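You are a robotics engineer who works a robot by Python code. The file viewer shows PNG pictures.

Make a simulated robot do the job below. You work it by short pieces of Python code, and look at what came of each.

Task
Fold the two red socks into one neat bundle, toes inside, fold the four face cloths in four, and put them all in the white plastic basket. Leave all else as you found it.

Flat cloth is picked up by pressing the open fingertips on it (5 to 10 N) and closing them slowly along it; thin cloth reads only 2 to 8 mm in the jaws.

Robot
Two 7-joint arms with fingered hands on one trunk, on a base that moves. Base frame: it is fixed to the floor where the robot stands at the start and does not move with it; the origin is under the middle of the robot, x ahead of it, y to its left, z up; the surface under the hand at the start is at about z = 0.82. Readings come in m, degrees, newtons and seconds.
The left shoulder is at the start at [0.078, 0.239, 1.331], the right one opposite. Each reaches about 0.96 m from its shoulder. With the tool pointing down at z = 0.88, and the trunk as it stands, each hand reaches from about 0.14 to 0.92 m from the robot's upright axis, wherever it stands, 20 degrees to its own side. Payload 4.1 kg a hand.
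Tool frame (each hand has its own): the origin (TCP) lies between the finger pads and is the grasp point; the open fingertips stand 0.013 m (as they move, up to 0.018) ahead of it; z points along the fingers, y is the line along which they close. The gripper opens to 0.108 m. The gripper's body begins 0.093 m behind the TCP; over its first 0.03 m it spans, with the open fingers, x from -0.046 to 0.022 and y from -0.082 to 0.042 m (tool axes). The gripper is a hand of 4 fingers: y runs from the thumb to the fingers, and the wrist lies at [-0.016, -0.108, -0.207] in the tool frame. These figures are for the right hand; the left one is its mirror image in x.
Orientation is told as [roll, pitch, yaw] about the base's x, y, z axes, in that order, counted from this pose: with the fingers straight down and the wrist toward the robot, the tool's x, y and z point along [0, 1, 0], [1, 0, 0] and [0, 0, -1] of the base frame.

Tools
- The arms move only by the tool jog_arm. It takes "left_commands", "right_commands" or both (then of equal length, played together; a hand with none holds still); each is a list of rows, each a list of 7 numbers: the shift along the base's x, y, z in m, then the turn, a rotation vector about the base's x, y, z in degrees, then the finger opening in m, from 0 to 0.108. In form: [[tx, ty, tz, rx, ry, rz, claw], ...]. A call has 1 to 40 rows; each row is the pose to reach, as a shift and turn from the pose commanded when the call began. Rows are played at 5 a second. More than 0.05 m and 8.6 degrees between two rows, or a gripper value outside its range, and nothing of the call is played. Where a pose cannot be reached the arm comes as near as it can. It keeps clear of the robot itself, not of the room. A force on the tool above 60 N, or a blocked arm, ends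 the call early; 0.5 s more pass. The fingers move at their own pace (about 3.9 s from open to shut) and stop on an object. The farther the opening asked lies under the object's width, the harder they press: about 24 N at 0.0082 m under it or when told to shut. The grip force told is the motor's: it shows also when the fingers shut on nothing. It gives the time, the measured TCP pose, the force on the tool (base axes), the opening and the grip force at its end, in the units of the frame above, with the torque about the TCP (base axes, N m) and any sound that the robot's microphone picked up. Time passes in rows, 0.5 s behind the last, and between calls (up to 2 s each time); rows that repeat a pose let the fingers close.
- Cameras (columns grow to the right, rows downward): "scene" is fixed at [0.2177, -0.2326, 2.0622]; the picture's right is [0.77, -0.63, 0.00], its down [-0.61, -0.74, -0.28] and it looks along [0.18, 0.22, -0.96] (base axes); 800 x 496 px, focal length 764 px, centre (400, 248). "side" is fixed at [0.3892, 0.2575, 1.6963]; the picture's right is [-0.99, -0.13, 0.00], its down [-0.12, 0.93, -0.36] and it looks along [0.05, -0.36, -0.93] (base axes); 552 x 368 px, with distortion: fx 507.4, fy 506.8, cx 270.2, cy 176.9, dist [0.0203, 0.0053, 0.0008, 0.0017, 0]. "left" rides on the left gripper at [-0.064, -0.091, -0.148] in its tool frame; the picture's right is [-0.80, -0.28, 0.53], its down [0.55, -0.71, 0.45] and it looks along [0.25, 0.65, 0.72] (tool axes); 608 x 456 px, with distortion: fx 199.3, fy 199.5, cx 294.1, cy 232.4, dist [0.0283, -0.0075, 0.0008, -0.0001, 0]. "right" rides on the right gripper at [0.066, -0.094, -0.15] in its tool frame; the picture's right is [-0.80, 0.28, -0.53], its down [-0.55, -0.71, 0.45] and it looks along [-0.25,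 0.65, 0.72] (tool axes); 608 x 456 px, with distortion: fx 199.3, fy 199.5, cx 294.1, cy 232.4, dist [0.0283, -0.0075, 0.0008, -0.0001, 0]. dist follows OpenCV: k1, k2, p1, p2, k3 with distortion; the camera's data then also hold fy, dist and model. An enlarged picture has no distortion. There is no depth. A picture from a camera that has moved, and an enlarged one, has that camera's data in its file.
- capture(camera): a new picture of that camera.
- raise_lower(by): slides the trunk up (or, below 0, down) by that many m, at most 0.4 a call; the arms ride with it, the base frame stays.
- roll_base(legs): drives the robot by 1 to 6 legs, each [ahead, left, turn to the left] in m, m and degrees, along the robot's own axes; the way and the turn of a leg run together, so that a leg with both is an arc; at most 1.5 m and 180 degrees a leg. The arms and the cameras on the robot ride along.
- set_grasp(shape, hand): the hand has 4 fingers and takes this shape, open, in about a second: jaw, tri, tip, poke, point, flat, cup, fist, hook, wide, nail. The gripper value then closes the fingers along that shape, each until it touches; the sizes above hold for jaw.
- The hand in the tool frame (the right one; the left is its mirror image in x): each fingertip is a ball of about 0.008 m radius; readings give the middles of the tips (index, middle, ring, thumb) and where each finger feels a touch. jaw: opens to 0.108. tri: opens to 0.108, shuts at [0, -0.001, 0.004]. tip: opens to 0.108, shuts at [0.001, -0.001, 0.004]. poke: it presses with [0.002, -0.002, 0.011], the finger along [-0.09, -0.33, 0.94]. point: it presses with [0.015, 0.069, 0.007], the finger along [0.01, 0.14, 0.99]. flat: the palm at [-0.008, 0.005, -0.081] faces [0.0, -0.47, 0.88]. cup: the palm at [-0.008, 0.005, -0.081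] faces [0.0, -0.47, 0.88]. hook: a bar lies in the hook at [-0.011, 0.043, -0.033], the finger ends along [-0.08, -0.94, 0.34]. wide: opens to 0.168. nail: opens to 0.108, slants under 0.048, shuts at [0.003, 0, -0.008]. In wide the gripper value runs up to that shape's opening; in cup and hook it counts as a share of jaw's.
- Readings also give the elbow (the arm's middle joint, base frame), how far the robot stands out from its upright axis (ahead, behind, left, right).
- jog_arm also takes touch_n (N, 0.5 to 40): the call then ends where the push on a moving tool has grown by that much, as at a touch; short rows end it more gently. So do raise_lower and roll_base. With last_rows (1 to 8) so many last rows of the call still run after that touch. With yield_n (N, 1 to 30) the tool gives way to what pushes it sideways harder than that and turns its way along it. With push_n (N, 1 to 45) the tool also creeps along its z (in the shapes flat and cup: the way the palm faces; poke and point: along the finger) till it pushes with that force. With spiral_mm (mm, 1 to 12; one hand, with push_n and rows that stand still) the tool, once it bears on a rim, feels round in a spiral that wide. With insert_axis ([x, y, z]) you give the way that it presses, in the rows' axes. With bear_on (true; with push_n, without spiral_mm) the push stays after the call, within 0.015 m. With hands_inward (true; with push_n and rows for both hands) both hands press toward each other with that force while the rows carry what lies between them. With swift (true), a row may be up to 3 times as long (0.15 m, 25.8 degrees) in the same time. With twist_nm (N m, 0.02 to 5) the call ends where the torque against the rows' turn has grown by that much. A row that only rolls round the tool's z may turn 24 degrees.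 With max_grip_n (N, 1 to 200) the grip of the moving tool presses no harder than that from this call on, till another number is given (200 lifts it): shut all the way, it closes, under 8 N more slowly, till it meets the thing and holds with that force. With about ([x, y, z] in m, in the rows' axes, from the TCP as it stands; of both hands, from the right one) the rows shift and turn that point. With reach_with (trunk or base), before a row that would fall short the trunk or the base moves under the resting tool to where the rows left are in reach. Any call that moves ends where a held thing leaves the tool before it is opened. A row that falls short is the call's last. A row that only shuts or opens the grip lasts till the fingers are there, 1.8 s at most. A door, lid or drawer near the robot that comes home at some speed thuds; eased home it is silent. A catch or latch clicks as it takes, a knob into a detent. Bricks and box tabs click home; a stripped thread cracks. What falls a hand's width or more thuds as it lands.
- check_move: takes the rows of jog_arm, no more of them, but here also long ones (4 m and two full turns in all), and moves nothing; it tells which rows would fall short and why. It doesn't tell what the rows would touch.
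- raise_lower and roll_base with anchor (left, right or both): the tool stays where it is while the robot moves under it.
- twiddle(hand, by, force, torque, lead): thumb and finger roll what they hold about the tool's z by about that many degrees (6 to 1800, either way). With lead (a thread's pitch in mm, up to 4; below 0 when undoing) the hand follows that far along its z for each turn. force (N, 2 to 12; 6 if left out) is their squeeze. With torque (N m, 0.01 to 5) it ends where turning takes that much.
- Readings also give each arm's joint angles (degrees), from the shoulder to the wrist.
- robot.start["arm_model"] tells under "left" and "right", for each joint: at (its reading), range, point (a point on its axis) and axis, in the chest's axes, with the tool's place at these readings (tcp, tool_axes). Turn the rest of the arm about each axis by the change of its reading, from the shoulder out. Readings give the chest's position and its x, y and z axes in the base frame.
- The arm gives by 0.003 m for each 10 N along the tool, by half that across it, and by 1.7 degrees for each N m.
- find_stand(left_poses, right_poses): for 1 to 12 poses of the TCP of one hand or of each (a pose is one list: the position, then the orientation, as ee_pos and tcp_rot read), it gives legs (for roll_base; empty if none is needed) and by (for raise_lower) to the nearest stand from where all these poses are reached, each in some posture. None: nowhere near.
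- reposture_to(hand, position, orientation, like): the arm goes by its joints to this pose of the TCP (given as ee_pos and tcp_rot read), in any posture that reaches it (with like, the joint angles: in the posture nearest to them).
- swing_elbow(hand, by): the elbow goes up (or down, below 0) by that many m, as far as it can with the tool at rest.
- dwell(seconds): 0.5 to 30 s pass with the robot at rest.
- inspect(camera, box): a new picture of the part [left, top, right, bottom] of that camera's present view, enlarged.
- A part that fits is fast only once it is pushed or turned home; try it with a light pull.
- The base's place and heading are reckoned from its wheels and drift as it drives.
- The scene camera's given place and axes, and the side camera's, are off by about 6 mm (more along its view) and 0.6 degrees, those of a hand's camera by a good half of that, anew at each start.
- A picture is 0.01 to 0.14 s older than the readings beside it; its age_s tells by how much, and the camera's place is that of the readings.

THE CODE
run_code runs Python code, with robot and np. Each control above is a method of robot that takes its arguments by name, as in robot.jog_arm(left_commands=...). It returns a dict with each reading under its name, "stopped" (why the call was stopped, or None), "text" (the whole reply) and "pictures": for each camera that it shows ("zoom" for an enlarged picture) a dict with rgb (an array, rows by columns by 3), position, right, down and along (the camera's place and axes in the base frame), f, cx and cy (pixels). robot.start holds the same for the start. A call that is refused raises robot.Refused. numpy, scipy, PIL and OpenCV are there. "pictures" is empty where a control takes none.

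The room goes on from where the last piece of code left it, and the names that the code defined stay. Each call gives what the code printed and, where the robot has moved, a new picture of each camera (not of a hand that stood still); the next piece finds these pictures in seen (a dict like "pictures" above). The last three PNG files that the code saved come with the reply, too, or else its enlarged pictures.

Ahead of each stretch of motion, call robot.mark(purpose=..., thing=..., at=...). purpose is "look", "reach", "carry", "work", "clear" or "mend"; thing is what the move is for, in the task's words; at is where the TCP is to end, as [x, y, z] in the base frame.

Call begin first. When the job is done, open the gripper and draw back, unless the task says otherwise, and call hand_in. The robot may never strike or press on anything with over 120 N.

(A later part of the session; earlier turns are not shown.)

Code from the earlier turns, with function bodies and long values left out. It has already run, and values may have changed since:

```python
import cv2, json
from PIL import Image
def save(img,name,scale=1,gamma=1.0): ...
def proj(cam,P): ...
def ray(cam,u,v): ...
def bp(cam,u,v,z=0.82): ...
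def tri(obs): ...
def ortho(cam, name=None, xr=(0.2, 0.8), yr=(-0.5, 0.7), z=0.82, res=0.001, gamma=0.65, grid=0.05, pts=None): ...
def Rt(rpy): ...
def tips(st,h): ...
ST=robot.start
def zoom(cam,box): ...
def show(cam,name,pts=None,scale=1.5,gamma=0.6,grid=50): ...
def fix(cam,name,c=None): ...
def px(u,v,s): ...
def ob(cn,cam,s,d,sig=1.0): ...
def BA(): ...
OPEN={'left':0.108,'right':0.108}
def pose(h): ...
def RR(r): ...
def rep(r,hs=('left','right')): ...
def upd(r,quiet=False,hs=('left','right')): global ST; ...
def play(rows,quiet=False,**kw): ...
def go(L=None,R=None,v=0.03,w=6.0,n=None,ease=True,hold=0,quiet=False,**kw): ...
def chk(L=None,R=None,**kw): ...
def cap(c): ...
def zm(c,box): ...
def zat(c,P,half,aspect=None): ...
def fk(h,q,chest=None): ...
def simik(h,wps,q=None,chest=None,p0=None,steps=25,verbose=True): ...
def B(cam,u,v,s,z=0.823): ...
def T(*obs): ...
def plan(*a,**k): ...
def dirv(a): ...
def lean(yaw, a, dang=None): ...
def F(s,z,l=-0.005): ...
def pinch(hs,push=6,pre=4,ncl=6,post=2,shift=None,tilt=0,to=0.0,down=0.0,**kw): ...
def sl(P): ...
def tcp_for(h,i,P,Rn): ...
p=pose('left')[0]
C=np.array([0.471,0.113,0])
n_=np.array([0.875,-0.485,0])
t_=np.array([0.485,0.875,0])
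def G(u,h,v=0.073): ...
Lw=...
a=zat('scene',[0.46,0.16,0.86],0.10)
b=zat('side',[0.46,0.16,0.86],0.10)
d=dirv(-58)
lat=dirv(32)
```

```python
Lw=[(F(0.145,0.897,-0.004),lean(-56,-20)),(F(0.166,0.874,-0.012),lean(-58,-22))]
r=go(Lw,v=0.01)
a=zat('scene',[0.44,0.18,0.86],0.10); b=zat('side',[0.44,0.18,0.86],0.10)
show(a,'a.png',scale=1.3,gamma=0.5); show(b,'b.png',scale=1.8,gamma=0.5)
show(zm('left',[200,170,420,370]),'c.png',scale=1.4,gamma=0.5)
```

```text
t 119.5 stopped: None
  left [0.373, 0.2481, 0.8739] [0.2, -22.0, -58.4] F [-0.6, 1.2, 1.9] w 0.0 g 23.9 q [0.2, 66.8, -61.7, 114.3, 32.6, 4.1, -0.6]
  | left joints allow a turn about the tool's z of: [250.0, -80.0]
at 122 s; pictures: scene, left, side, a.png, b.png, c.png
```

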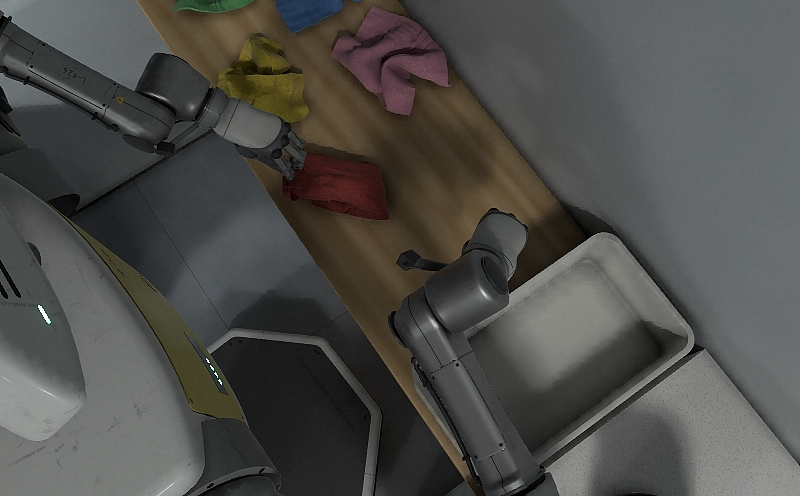

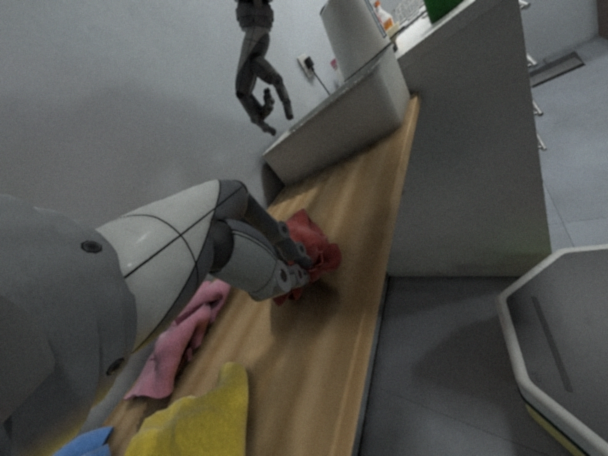

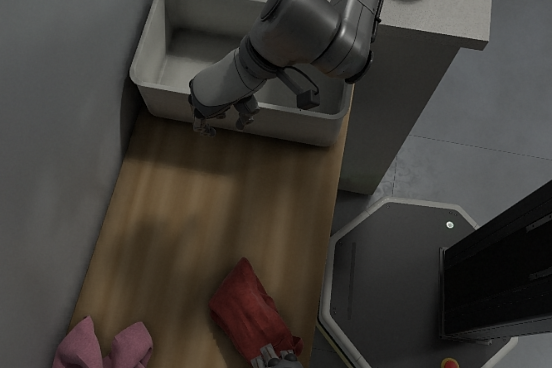

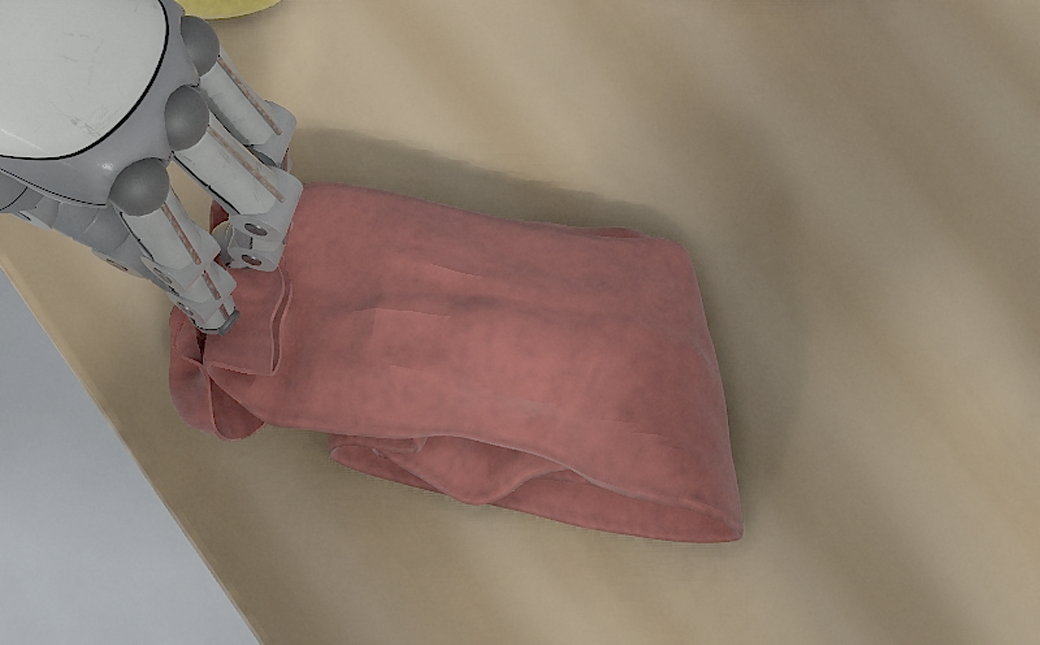

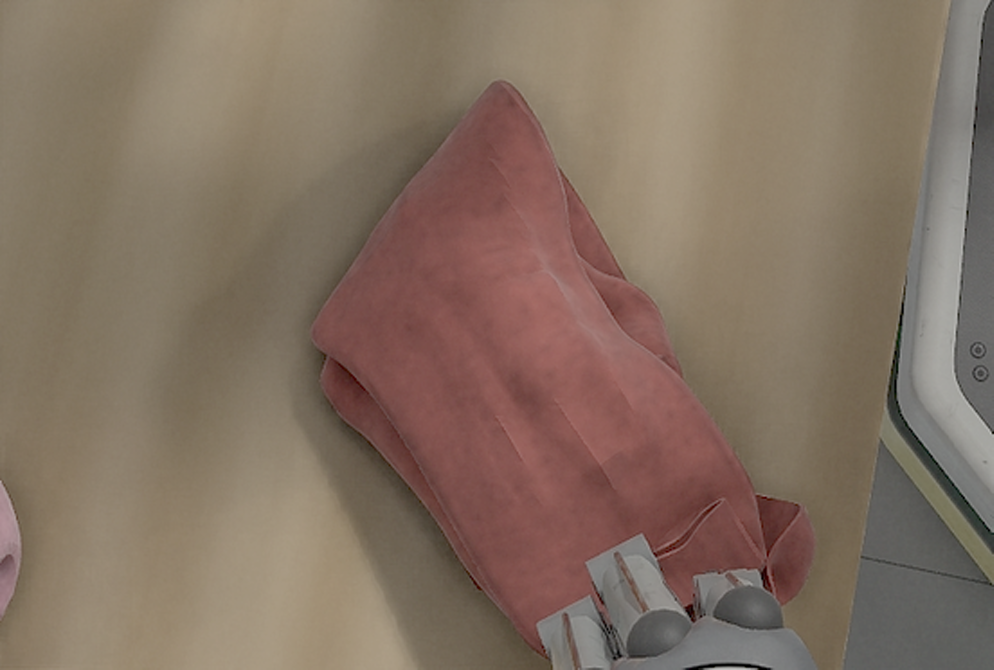

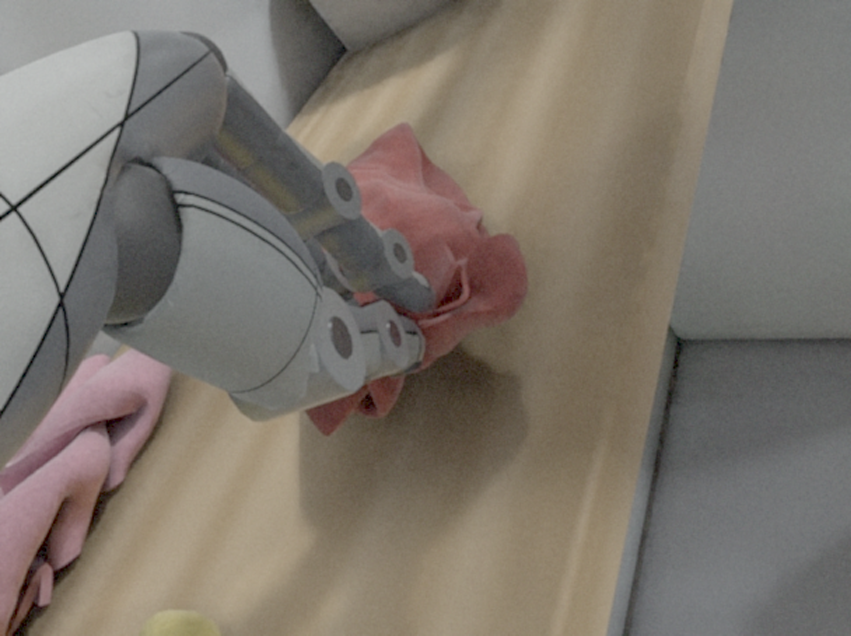

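```python
Lw=[(F(0.160,0.856,-0.009),lean(-58,-22)),(F(0.143,0.842,-0.006),lean(-58,-22)),(F(0.130,0.840,-0.005),lean(-58,-22))]
r=go(Lw,v=0.008)
a=zat('scene',[0.44,0.18,0.86],0.10); show(a,'a.png',scale=1.3,gamma=0.5)
show(zat('side',[0.44,0.18,0.86],0.10),'b.png',scale=1.8,gamma=0.5)
```

```text
t 124.4 stopped: None
  left [0.3978, 0.2205, 0.8406] [0.1, -22.1, -57.8] F [-1.0, 1.0, 2.3] w 0.0 g 23.9 q [3.9, 59.7, -63.6, 107.9, 32.6, 2.6, -1.0]
  | left joints allow a turn about the tool's z of: [250.0, -80.0]
at 125 s; pictures: scene, left, side, a.png, b.png
```

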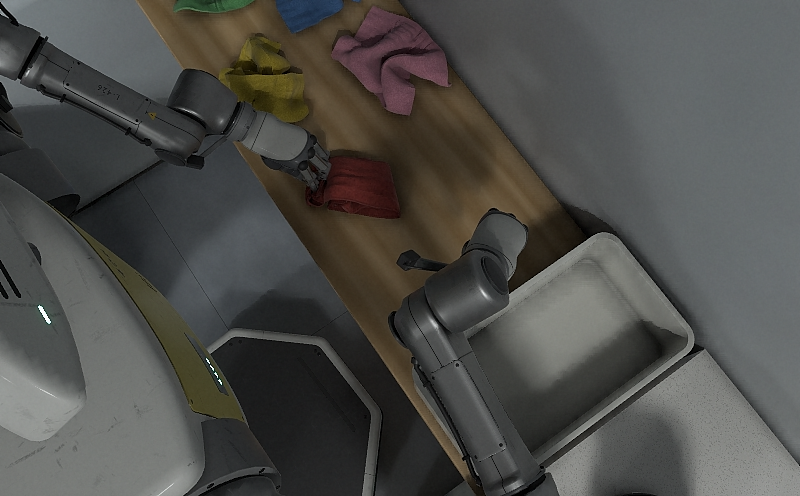

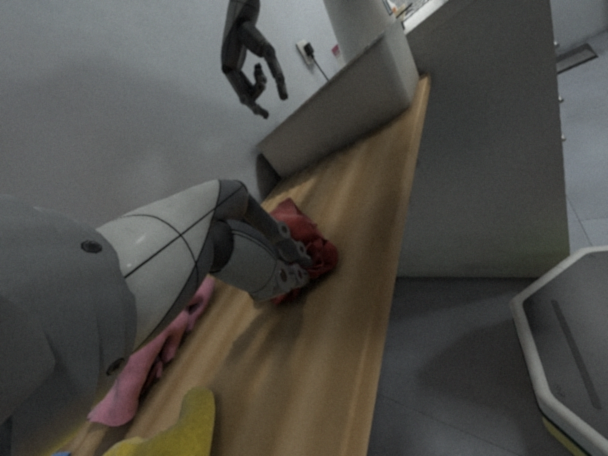

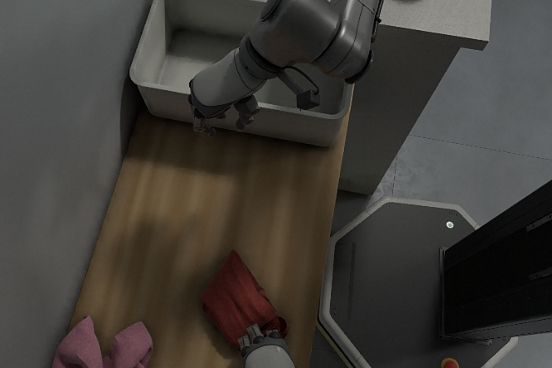

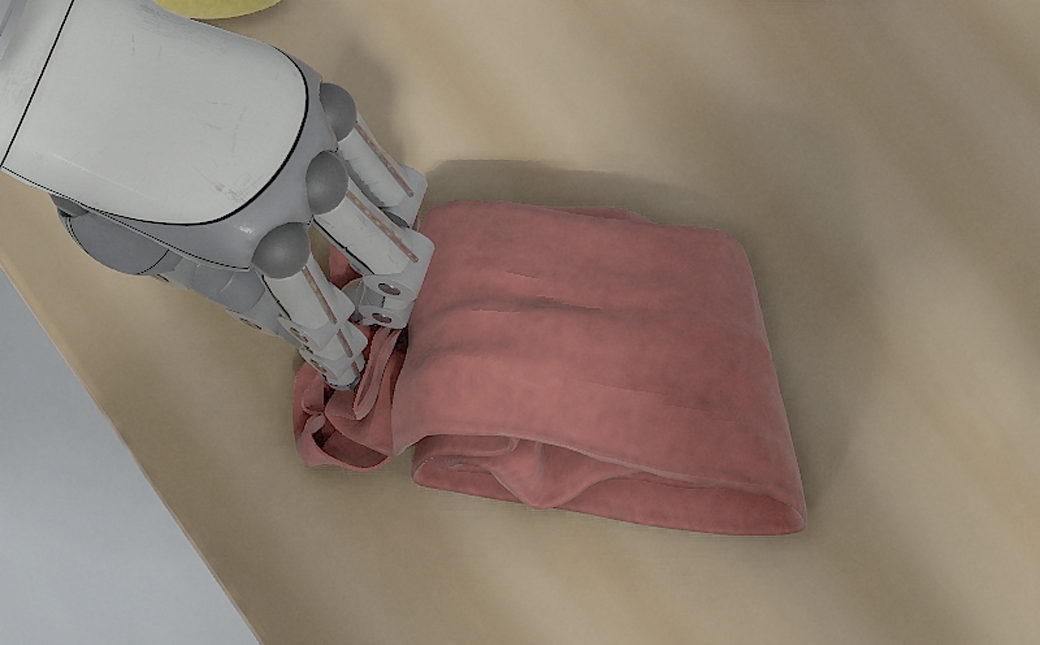

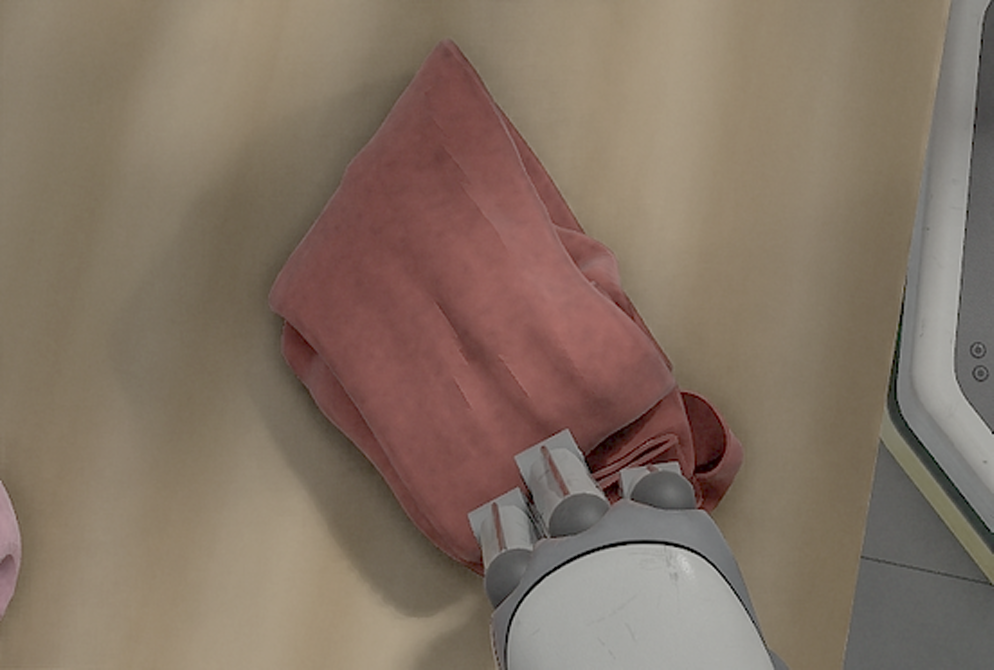

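```python
robot.mark(purpose="clear",thing="sock bundle",at=[0.46,0.36,0.96])
r=go(L=[(F(0.134,0.843,-0.005),lean(-58,-21),0.013)],n=1,hold=2,quiet=True)
r=go(L=[(F(0.140,0.865,-0.005),lean(-58,-18)),(F(0.145,0.905,0.0),lean(-55,-12)),((0.46,0.36,0.96),lean(-40,0),0.035)],v=0.018)
a=zat('scene',[0.44,0.18,0.86],0.10); b=zat('side',[0.44,0.18,0.86],0.10)
show(a,'a.png',scale=1.3,gamma=0.5); show(b,'b.png',scale=1.8,gamma=0.5)
c=zat('left',[0.44,0.17,0.85],0.09); show(c,'c.png',scale=1.5,gamma=0.5)
```

```text
t 129.1 stopped: None
  left [0.4611, 0.3606, 0.9599] [0.1, 0.0, -39.8] F [0.3, -0.6, -0.1] w 0.0347 g 0.1 q [7.5, 77.2, -47.8, 122.4, 43.1, -29.1, 17.4]
  | left joints allow a turn about the tool's z of: [240.0, -150.0]
at 129 s; pictures: scene, left, side, a.png, b.png, c.png
```

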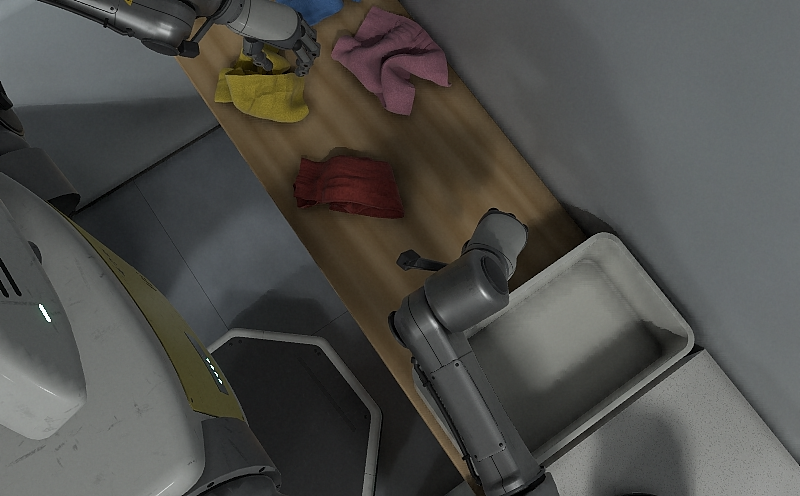

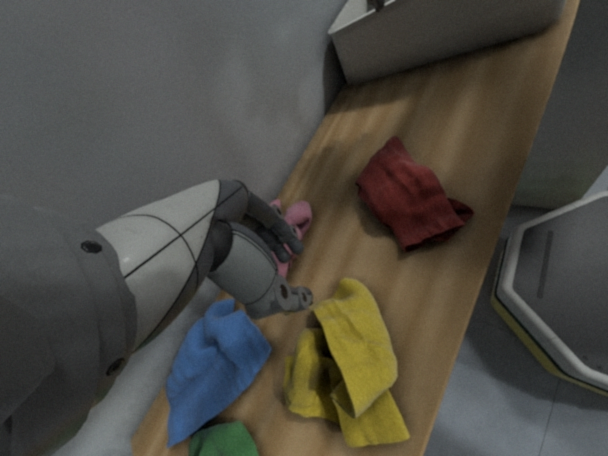

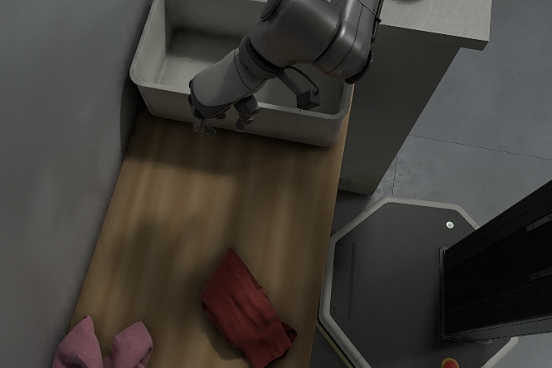

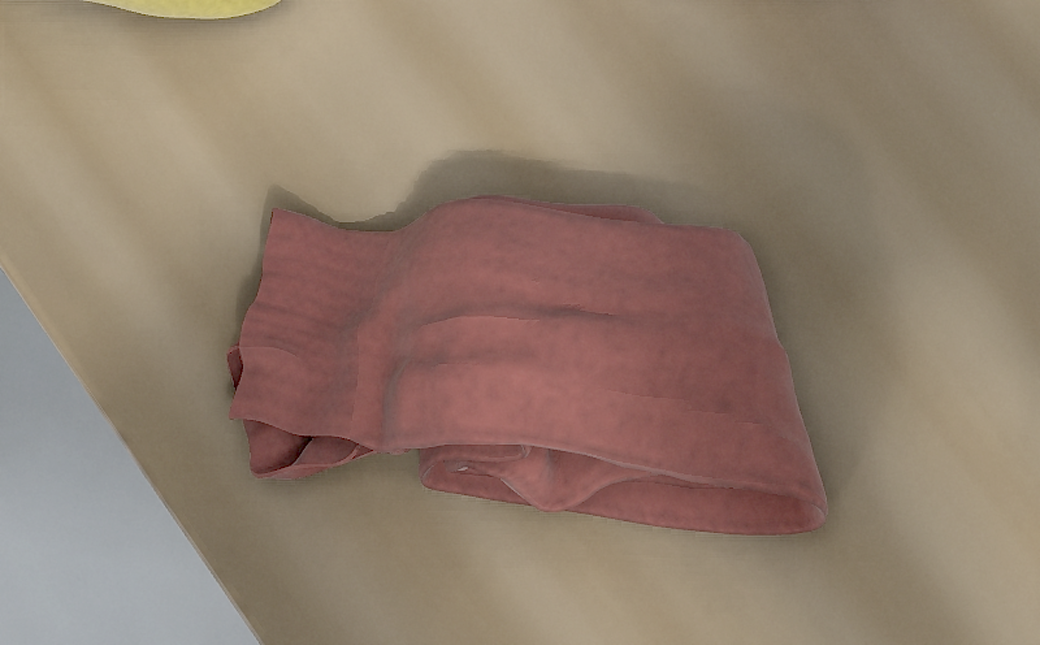

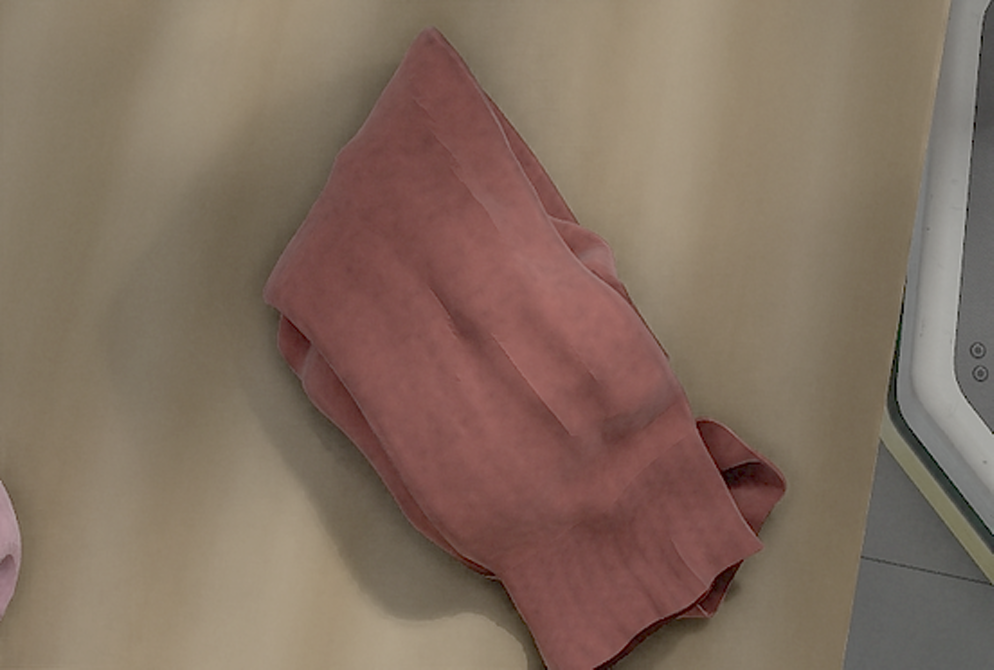

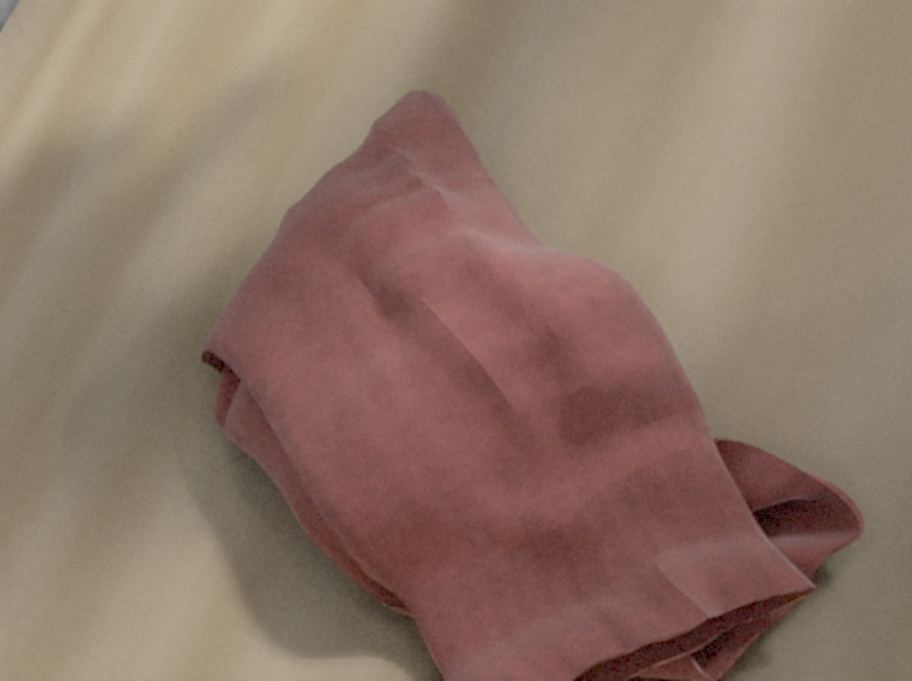

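```python
for n,u,v in [('spineR',(828,515),(432,28)),('spineL',(738,230),(264,297)),('Bside',(553,511),(610,252)),('cuffR',(229,418),(763,547)),('Bcuff',(252,472),(786,488)),('pleat',(655,210),(278,345))]:
    P,e=T((a,*u,1.3),(b,*v,1.8)); print(n,P,sl(P),e)
print('foldR',sl(B(a,420,485,1.3,0.825)),'cuffL',sl(B(a,273,210,1.3,0.835)),'Ledge',sl(B(b,420,530,1.8,0.84)),sl(B(b,350,440,1.8,0.84)))
def orthoF(cam,name,z=0.83,sr=(-0.08,0.22),lr=(-0.1,0.1),res=0.0003):
    S,L_=np.meshgrid(np.arange(sr[1],sr[0],-res),np.arange(lr[1],lr[0],-res))
    P=C-S[...,None]*d+L_[...,None]*lat+[0,0,z]
    uv=proj(cam,P).astype(np.float32); im=cv2.remap(np.asarray(cam['rgb']),uv[...,0],uv[...,1],cv2.INTER_CUBIC); im=((im/255.)**0.5*255).astype(np.uint8)
    for s in np.arange(-0.08,0.22,0.02):
        c_=int((sr[1]-s)/res); cv2.line(im,(c_,0),(c_,12),(255,255,0),1); cv2.putText(im,'%.2f'%s,(c_-14,26),0,0.4,(255,255,0),1)
    for l in np.arange(-0.1,0.1,0.02):
        r_=int((lr[1]-l)/res); cv2.line(im,(0,r_),(im.shape[1],r_),(200,200,200),1); cv2.putText(im,'%.2f'%l,(2,r_-2),0,0.4,(0,255,255),1)
    Image.fromarray(im).save(name)
orthoF(zat('scene',[0.44,0.18,0.86],0.12),'a.png',0.826); orthoF(zat('side',[0.44,0.18,0.86],0.12),'b.png',0.84)
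```

```text
spineR [0.4785 0.0761 0.8387] [-0.0353 -0.0132  0.8387] 1.6
spineL [0.5165 0.1676 0.8408] [0.0222 0.0675 0.8408] 0.2
Bside [0.4138 0.1367 0.821 ] [ 0.0504 -0.0359  0.821 ] 5.1
cuffR [0.3534 0.2211 0.833 ] [ 0.154  -0.0425  0.833 ] 0.0
Bcuff [0.3483 0.2029 0.8309] [ 0.1412 -0.0564  0.8309] 0.3
pleat [0.5023 0.1838 0.8548] [0.0435 0.064  0.8548] 11.4
foldR [ 0.0908 -0.0413  0.825 ] cuffL [0.1658 0.0273 0.835 ] Ledge [0.1062 0.0503 0.84  ] [0.073  0.0596 0.84  ]
at 129 s; pictures: a.png, b.png
```

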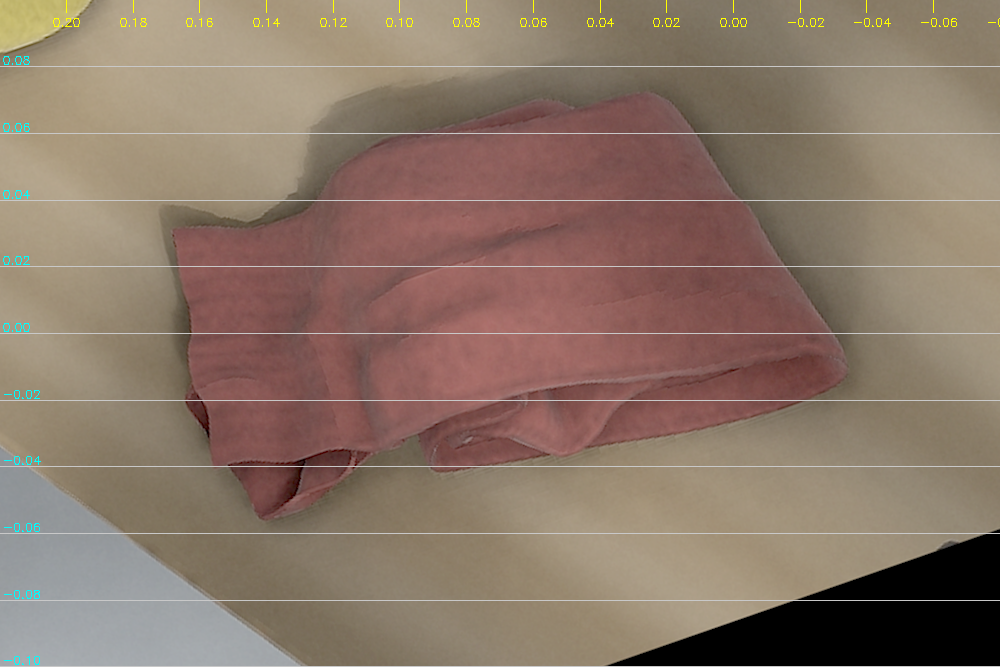

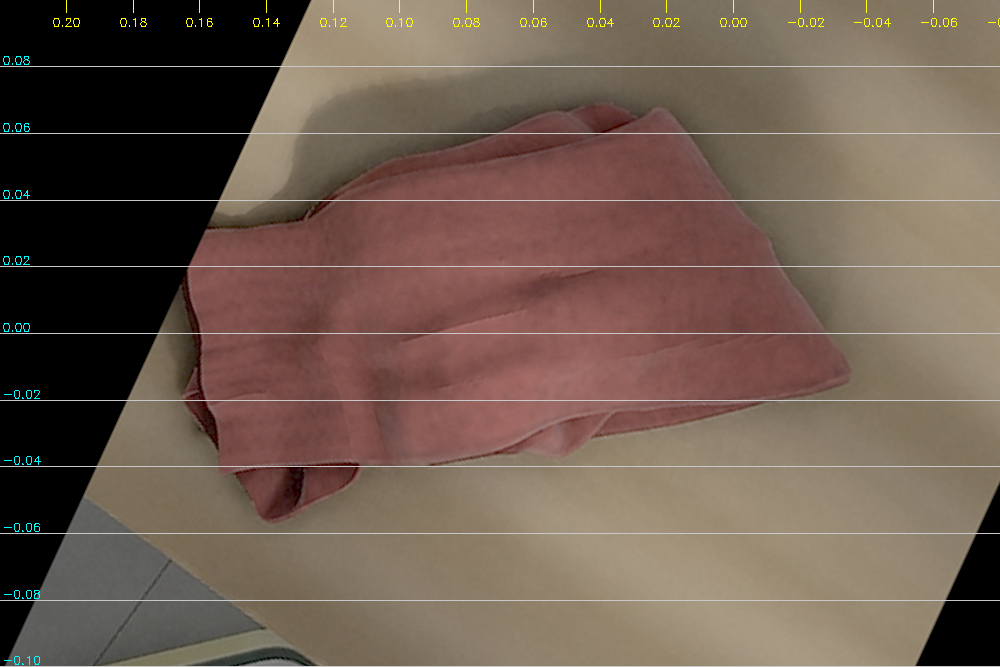

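```python
Gp=F(0.062,0.835,0.013); print(Gp)
robot.mark(purpose="reach",thing="sock bundle",at=Gp.tolist())
r=upd(robot.set_grasp(shape='jaw',hand='right'),quiet=True); OPEN['right']=0.108
Rw=[((0.47,0.06,0.955),32,0.108),(Gp+[0,-0.004,0.07],43),(Gp+[0,0,0.035],43)]
r=go(R=Rw,v=0.025)
tp=tips(ST,'right'); print([sl(p) for p in tp]); tp[:,2]=0.826
show(zat('left',[0.44,0.17,0.85],0.09),'a.png',tp,scale=1.5,gamma=0.5)
show(zm('right',[170,170,420,420]),'b.png',tp,scale=1.5,gamma=0.5)
```

```text
[0.4492 0.1725 0.835 ]
t 134.1 stopped: None
  right [0.4491, 0.1709, 0.8699] [-0.1, -0.2, 43.1] F [-0.7, -1.4, -1.2] w 0.1039 g 0.0 q [34.7, 8.8, -82.6, 91.1, 4.2, -60.7, 55.5]
  | right joints allow a turn about the tool's z of: [40.0, -60.0]
[array([0.0808, 0.0702, 0.8674]), array([0.0631, 0.0741, 0.8668]), array([0.046 , 0.077 , 0.8705]), array([ 0.0424, -0.0465,  0.8672])]
at 134 s; pictures: scene, right, side, a.png, b.png
```

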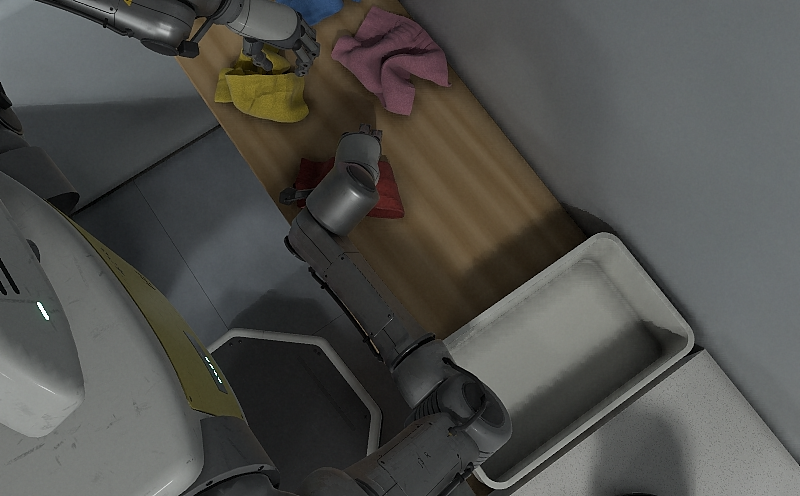

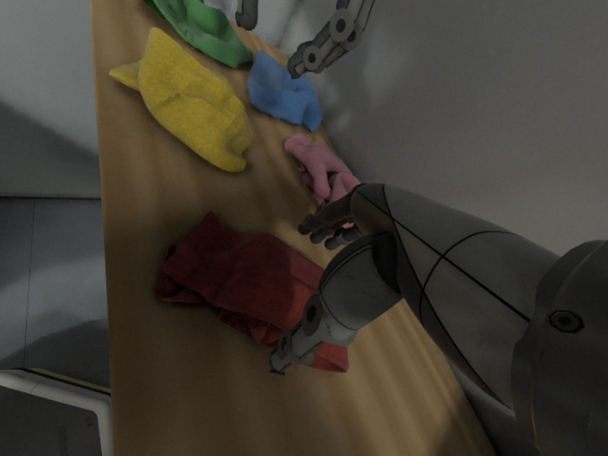

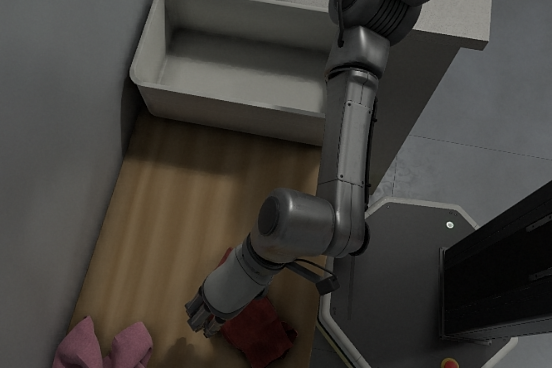

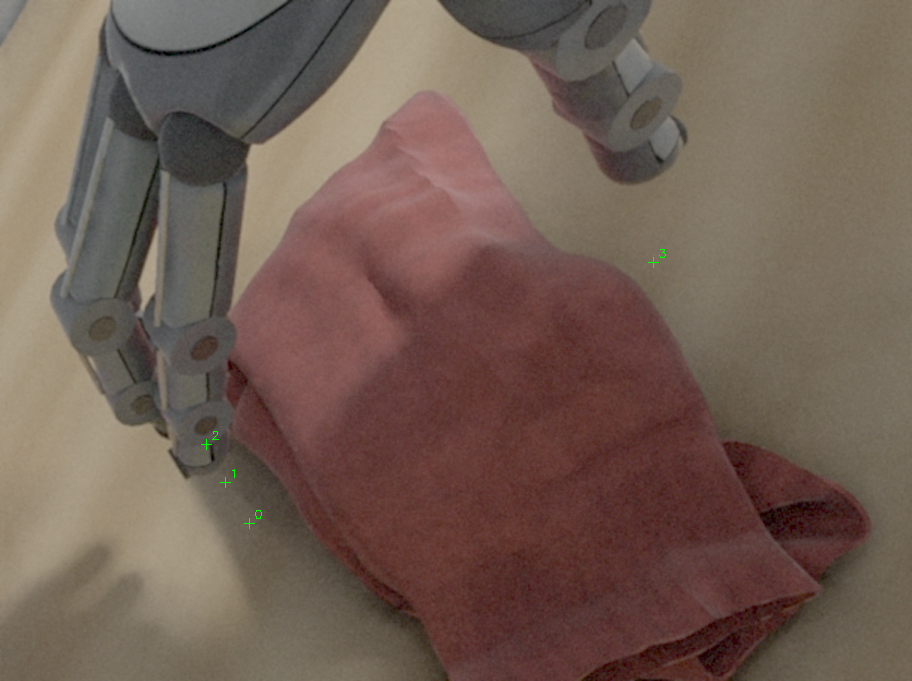

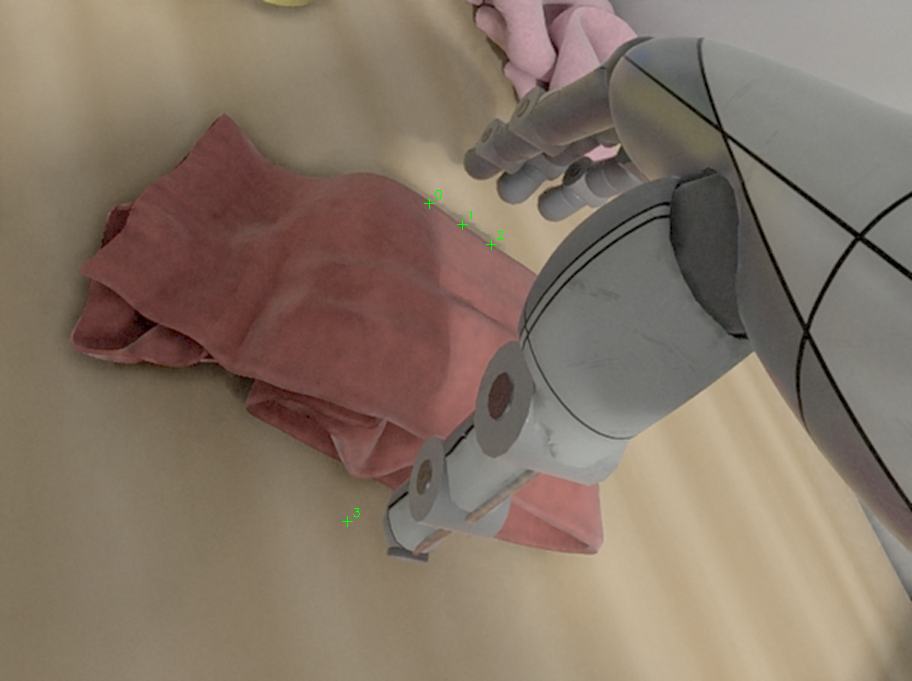

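```python
Gp=F(0.058,0.8335,0.014)
r=go(R=[(Gp,43)],v=0.012); print(tips(ST,'right')[:,2])
r=go(R=[(Gp+[0,0,0.0008],43,0.05)],n=10,ease=False,hold=2); print(tips(ST,'right')[:,2]); print(r['text'])
show(zat('left',[0.44,0.17,0.85],0.09),'a.png',scale=1.5,gamma=0.5)
show(zm('right',[170,170,420,420]),'b.png',scale=1.5,gamma=0.5)
```

```text
t 135.4 stopped: None
  right [0.4525, 0.1693, 0.8336] [-0.1, 0.0, 43.1] F [-0.6, 0.2, -0.2] w 0.1039 g 0.1 q [33.0, 7.6, -83.2, 84.4, 2.6, -55.1, 55.4]
  | right joints allow a turn about the tool's z of: [40.0, -50.0]
[0.8309 0.8303 0.8339 0.8311]
t 140.3 stopped: None
  right [0.452, 0.1701, 0.834] [0.2, 0.2, 42.8] F [-1.4, 3.1, -1.1] w 0.0311 g 1.5 q [32.9, 7.4, -83.0, 84.4, 2.7, -55.3, 55.5]
  | left_mean force: [-0.44, 0.6, 0.84]
  | right_mean force: [-1.05, 2.26, -0.64]
  | right joints allow a turn about the tool's z of: [40.0, -50.0]
[0.8293 0.8307 0.8333 0.8327]
t: 140.3
left_ee_pos: [0.4602, 0.3607, 0.9596]
left_tcp_rot: [0.1, 0.0, -39.8]
left_force: [-0.4, 0.6, 0.7]
left_mean force: [-0.44, 0.6, 0.84]
left_ft_torque: [0.01, 0.07, -0.09]
left_width: 0.0347
left_finger_force: 0.1
left_shape: jaw
left_fingertips: [[-0.0078, 0.0244, 0.0036], [0.0092, 0.0246, 0.0036], [0.0264, 0.0256, 0.0011], [0.0017, -0.0262, 0.0028]]
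left_joint angles: [7.3, 77.1, -47.7, 122.6, 42.7, -29.3, 17.6]
left_elbow: [0.121, 0.606, 1.311]
right_ee_pos: [0.452, 0.1701, 0.834]
right_tcp_rot: [0.2, 0.2, 42.8]
right_force: [-1.4, 3.1, -1.1]
right_mean force: [-1.05, 2.26, -0.64]
right_ft_torque: [-0.21, -0.24, -0.3]
right_width: 0.0311
right_finger_force: 1.5
right_shape: jaw
right_fingertips: [[0.0081, 0.0228, 0.0046], [-0.0099, 0.0241, 0.0032], [-0.0281, 0.0214, 0.0005], [-0.0011, -0.0186, 0.0014]]
right_joint angles: [32.9, 7.4, -83.0, 84.4, 2.7, -55.3, 55.5]
right_elbow: [0.287, -0.238, 1.094]
right joints allow a turn about the tool's z of: [40.0, -50.0]
trunk travel left (down, up): [-0.921, 0.019]
robot x, y, heading: [0.001, 0.0007, -0.1]
stands out: [0.53, 0.29, 0.68, 0.31]
chest position: [0.0038, 0.003, 1.4145]
chest axes: [[1.0, 0.0, -0.0027], [0.0, 1.0, -0.0021], [0.0027, 0.0021, 1.0]]
at 140 s; pictures: scene, right, side, a.png, b.png
```

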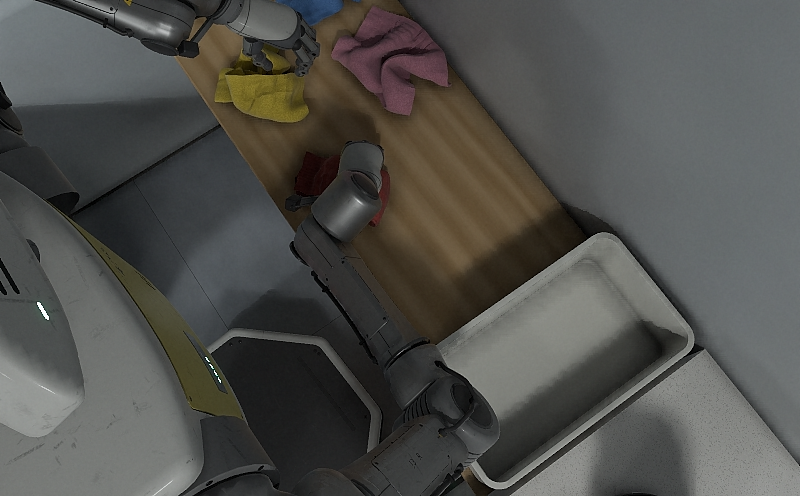

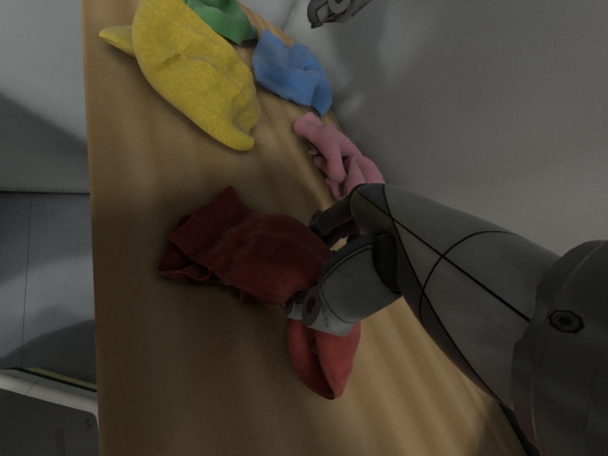

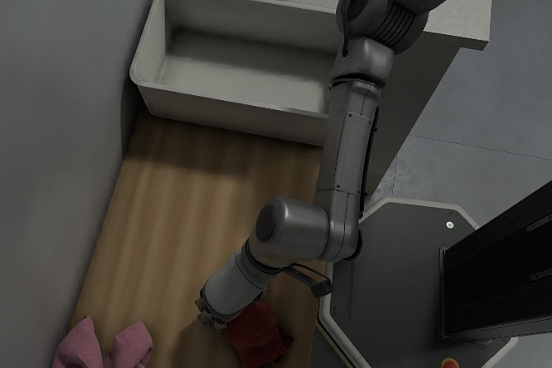

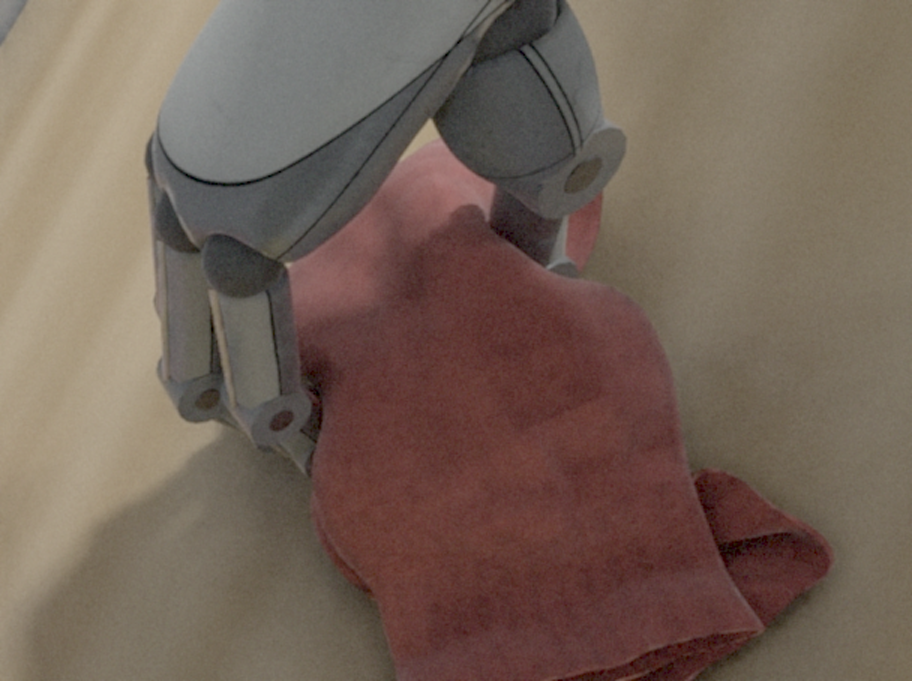

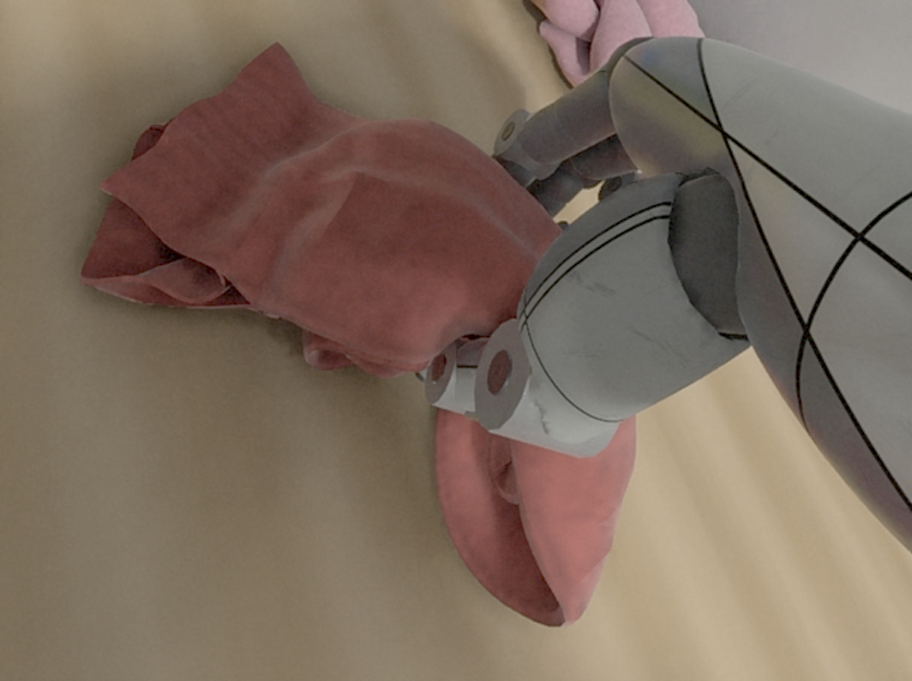

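```python
robot.mark(purpose="work",thing="tuck the cuffs under the sock bundle",at=[0.50,0.07,0.845])
p=pose('right')[0]
r=go(R=[(p+[0.002,-0.002,0.03],),(p+[0.025,-0.04,0.075],lean(38,15,128)),((0.52,0.04,0.935),lean(30,42,120))],v=0.014,w=4)
print(ST['right_fingertips'])
P=pose('right')[0]
show(zat('left',P-[0.02,-0.03,0.02],0.11),'a.png',scale=1.5,gamma=0.5)
show(zm('right',[130,170,420,440]),'b.png',scale=1.5,gamma=0.5)
show(zat('scene',P,0.11),'c.png',scale=1.2,gamma=0.5)
```

```text
t 143.8 stopped: None
  right [0.5198, 0.0401, 0.9353] [-41.8, -0.1, 30.3] F [-1.2, -0.6, -1.5] w 0.0311 g 0.7 q [42.1, 9.8, -89.8, 92.7, -10.2, -98.3, 52.5]
  | right joints allow a turn about the tool's z of: [60.0, -160.0]
[[0.0081, 0.0228, 0.0046], [-0.0101, 0.0234, 0.0042], [-0.0281, 0.018, -0.0001], [-0.0007, -0.022, 0.0034]]
at 145 s; pictures: scene, right, side, a.png, b.png, c.png
```

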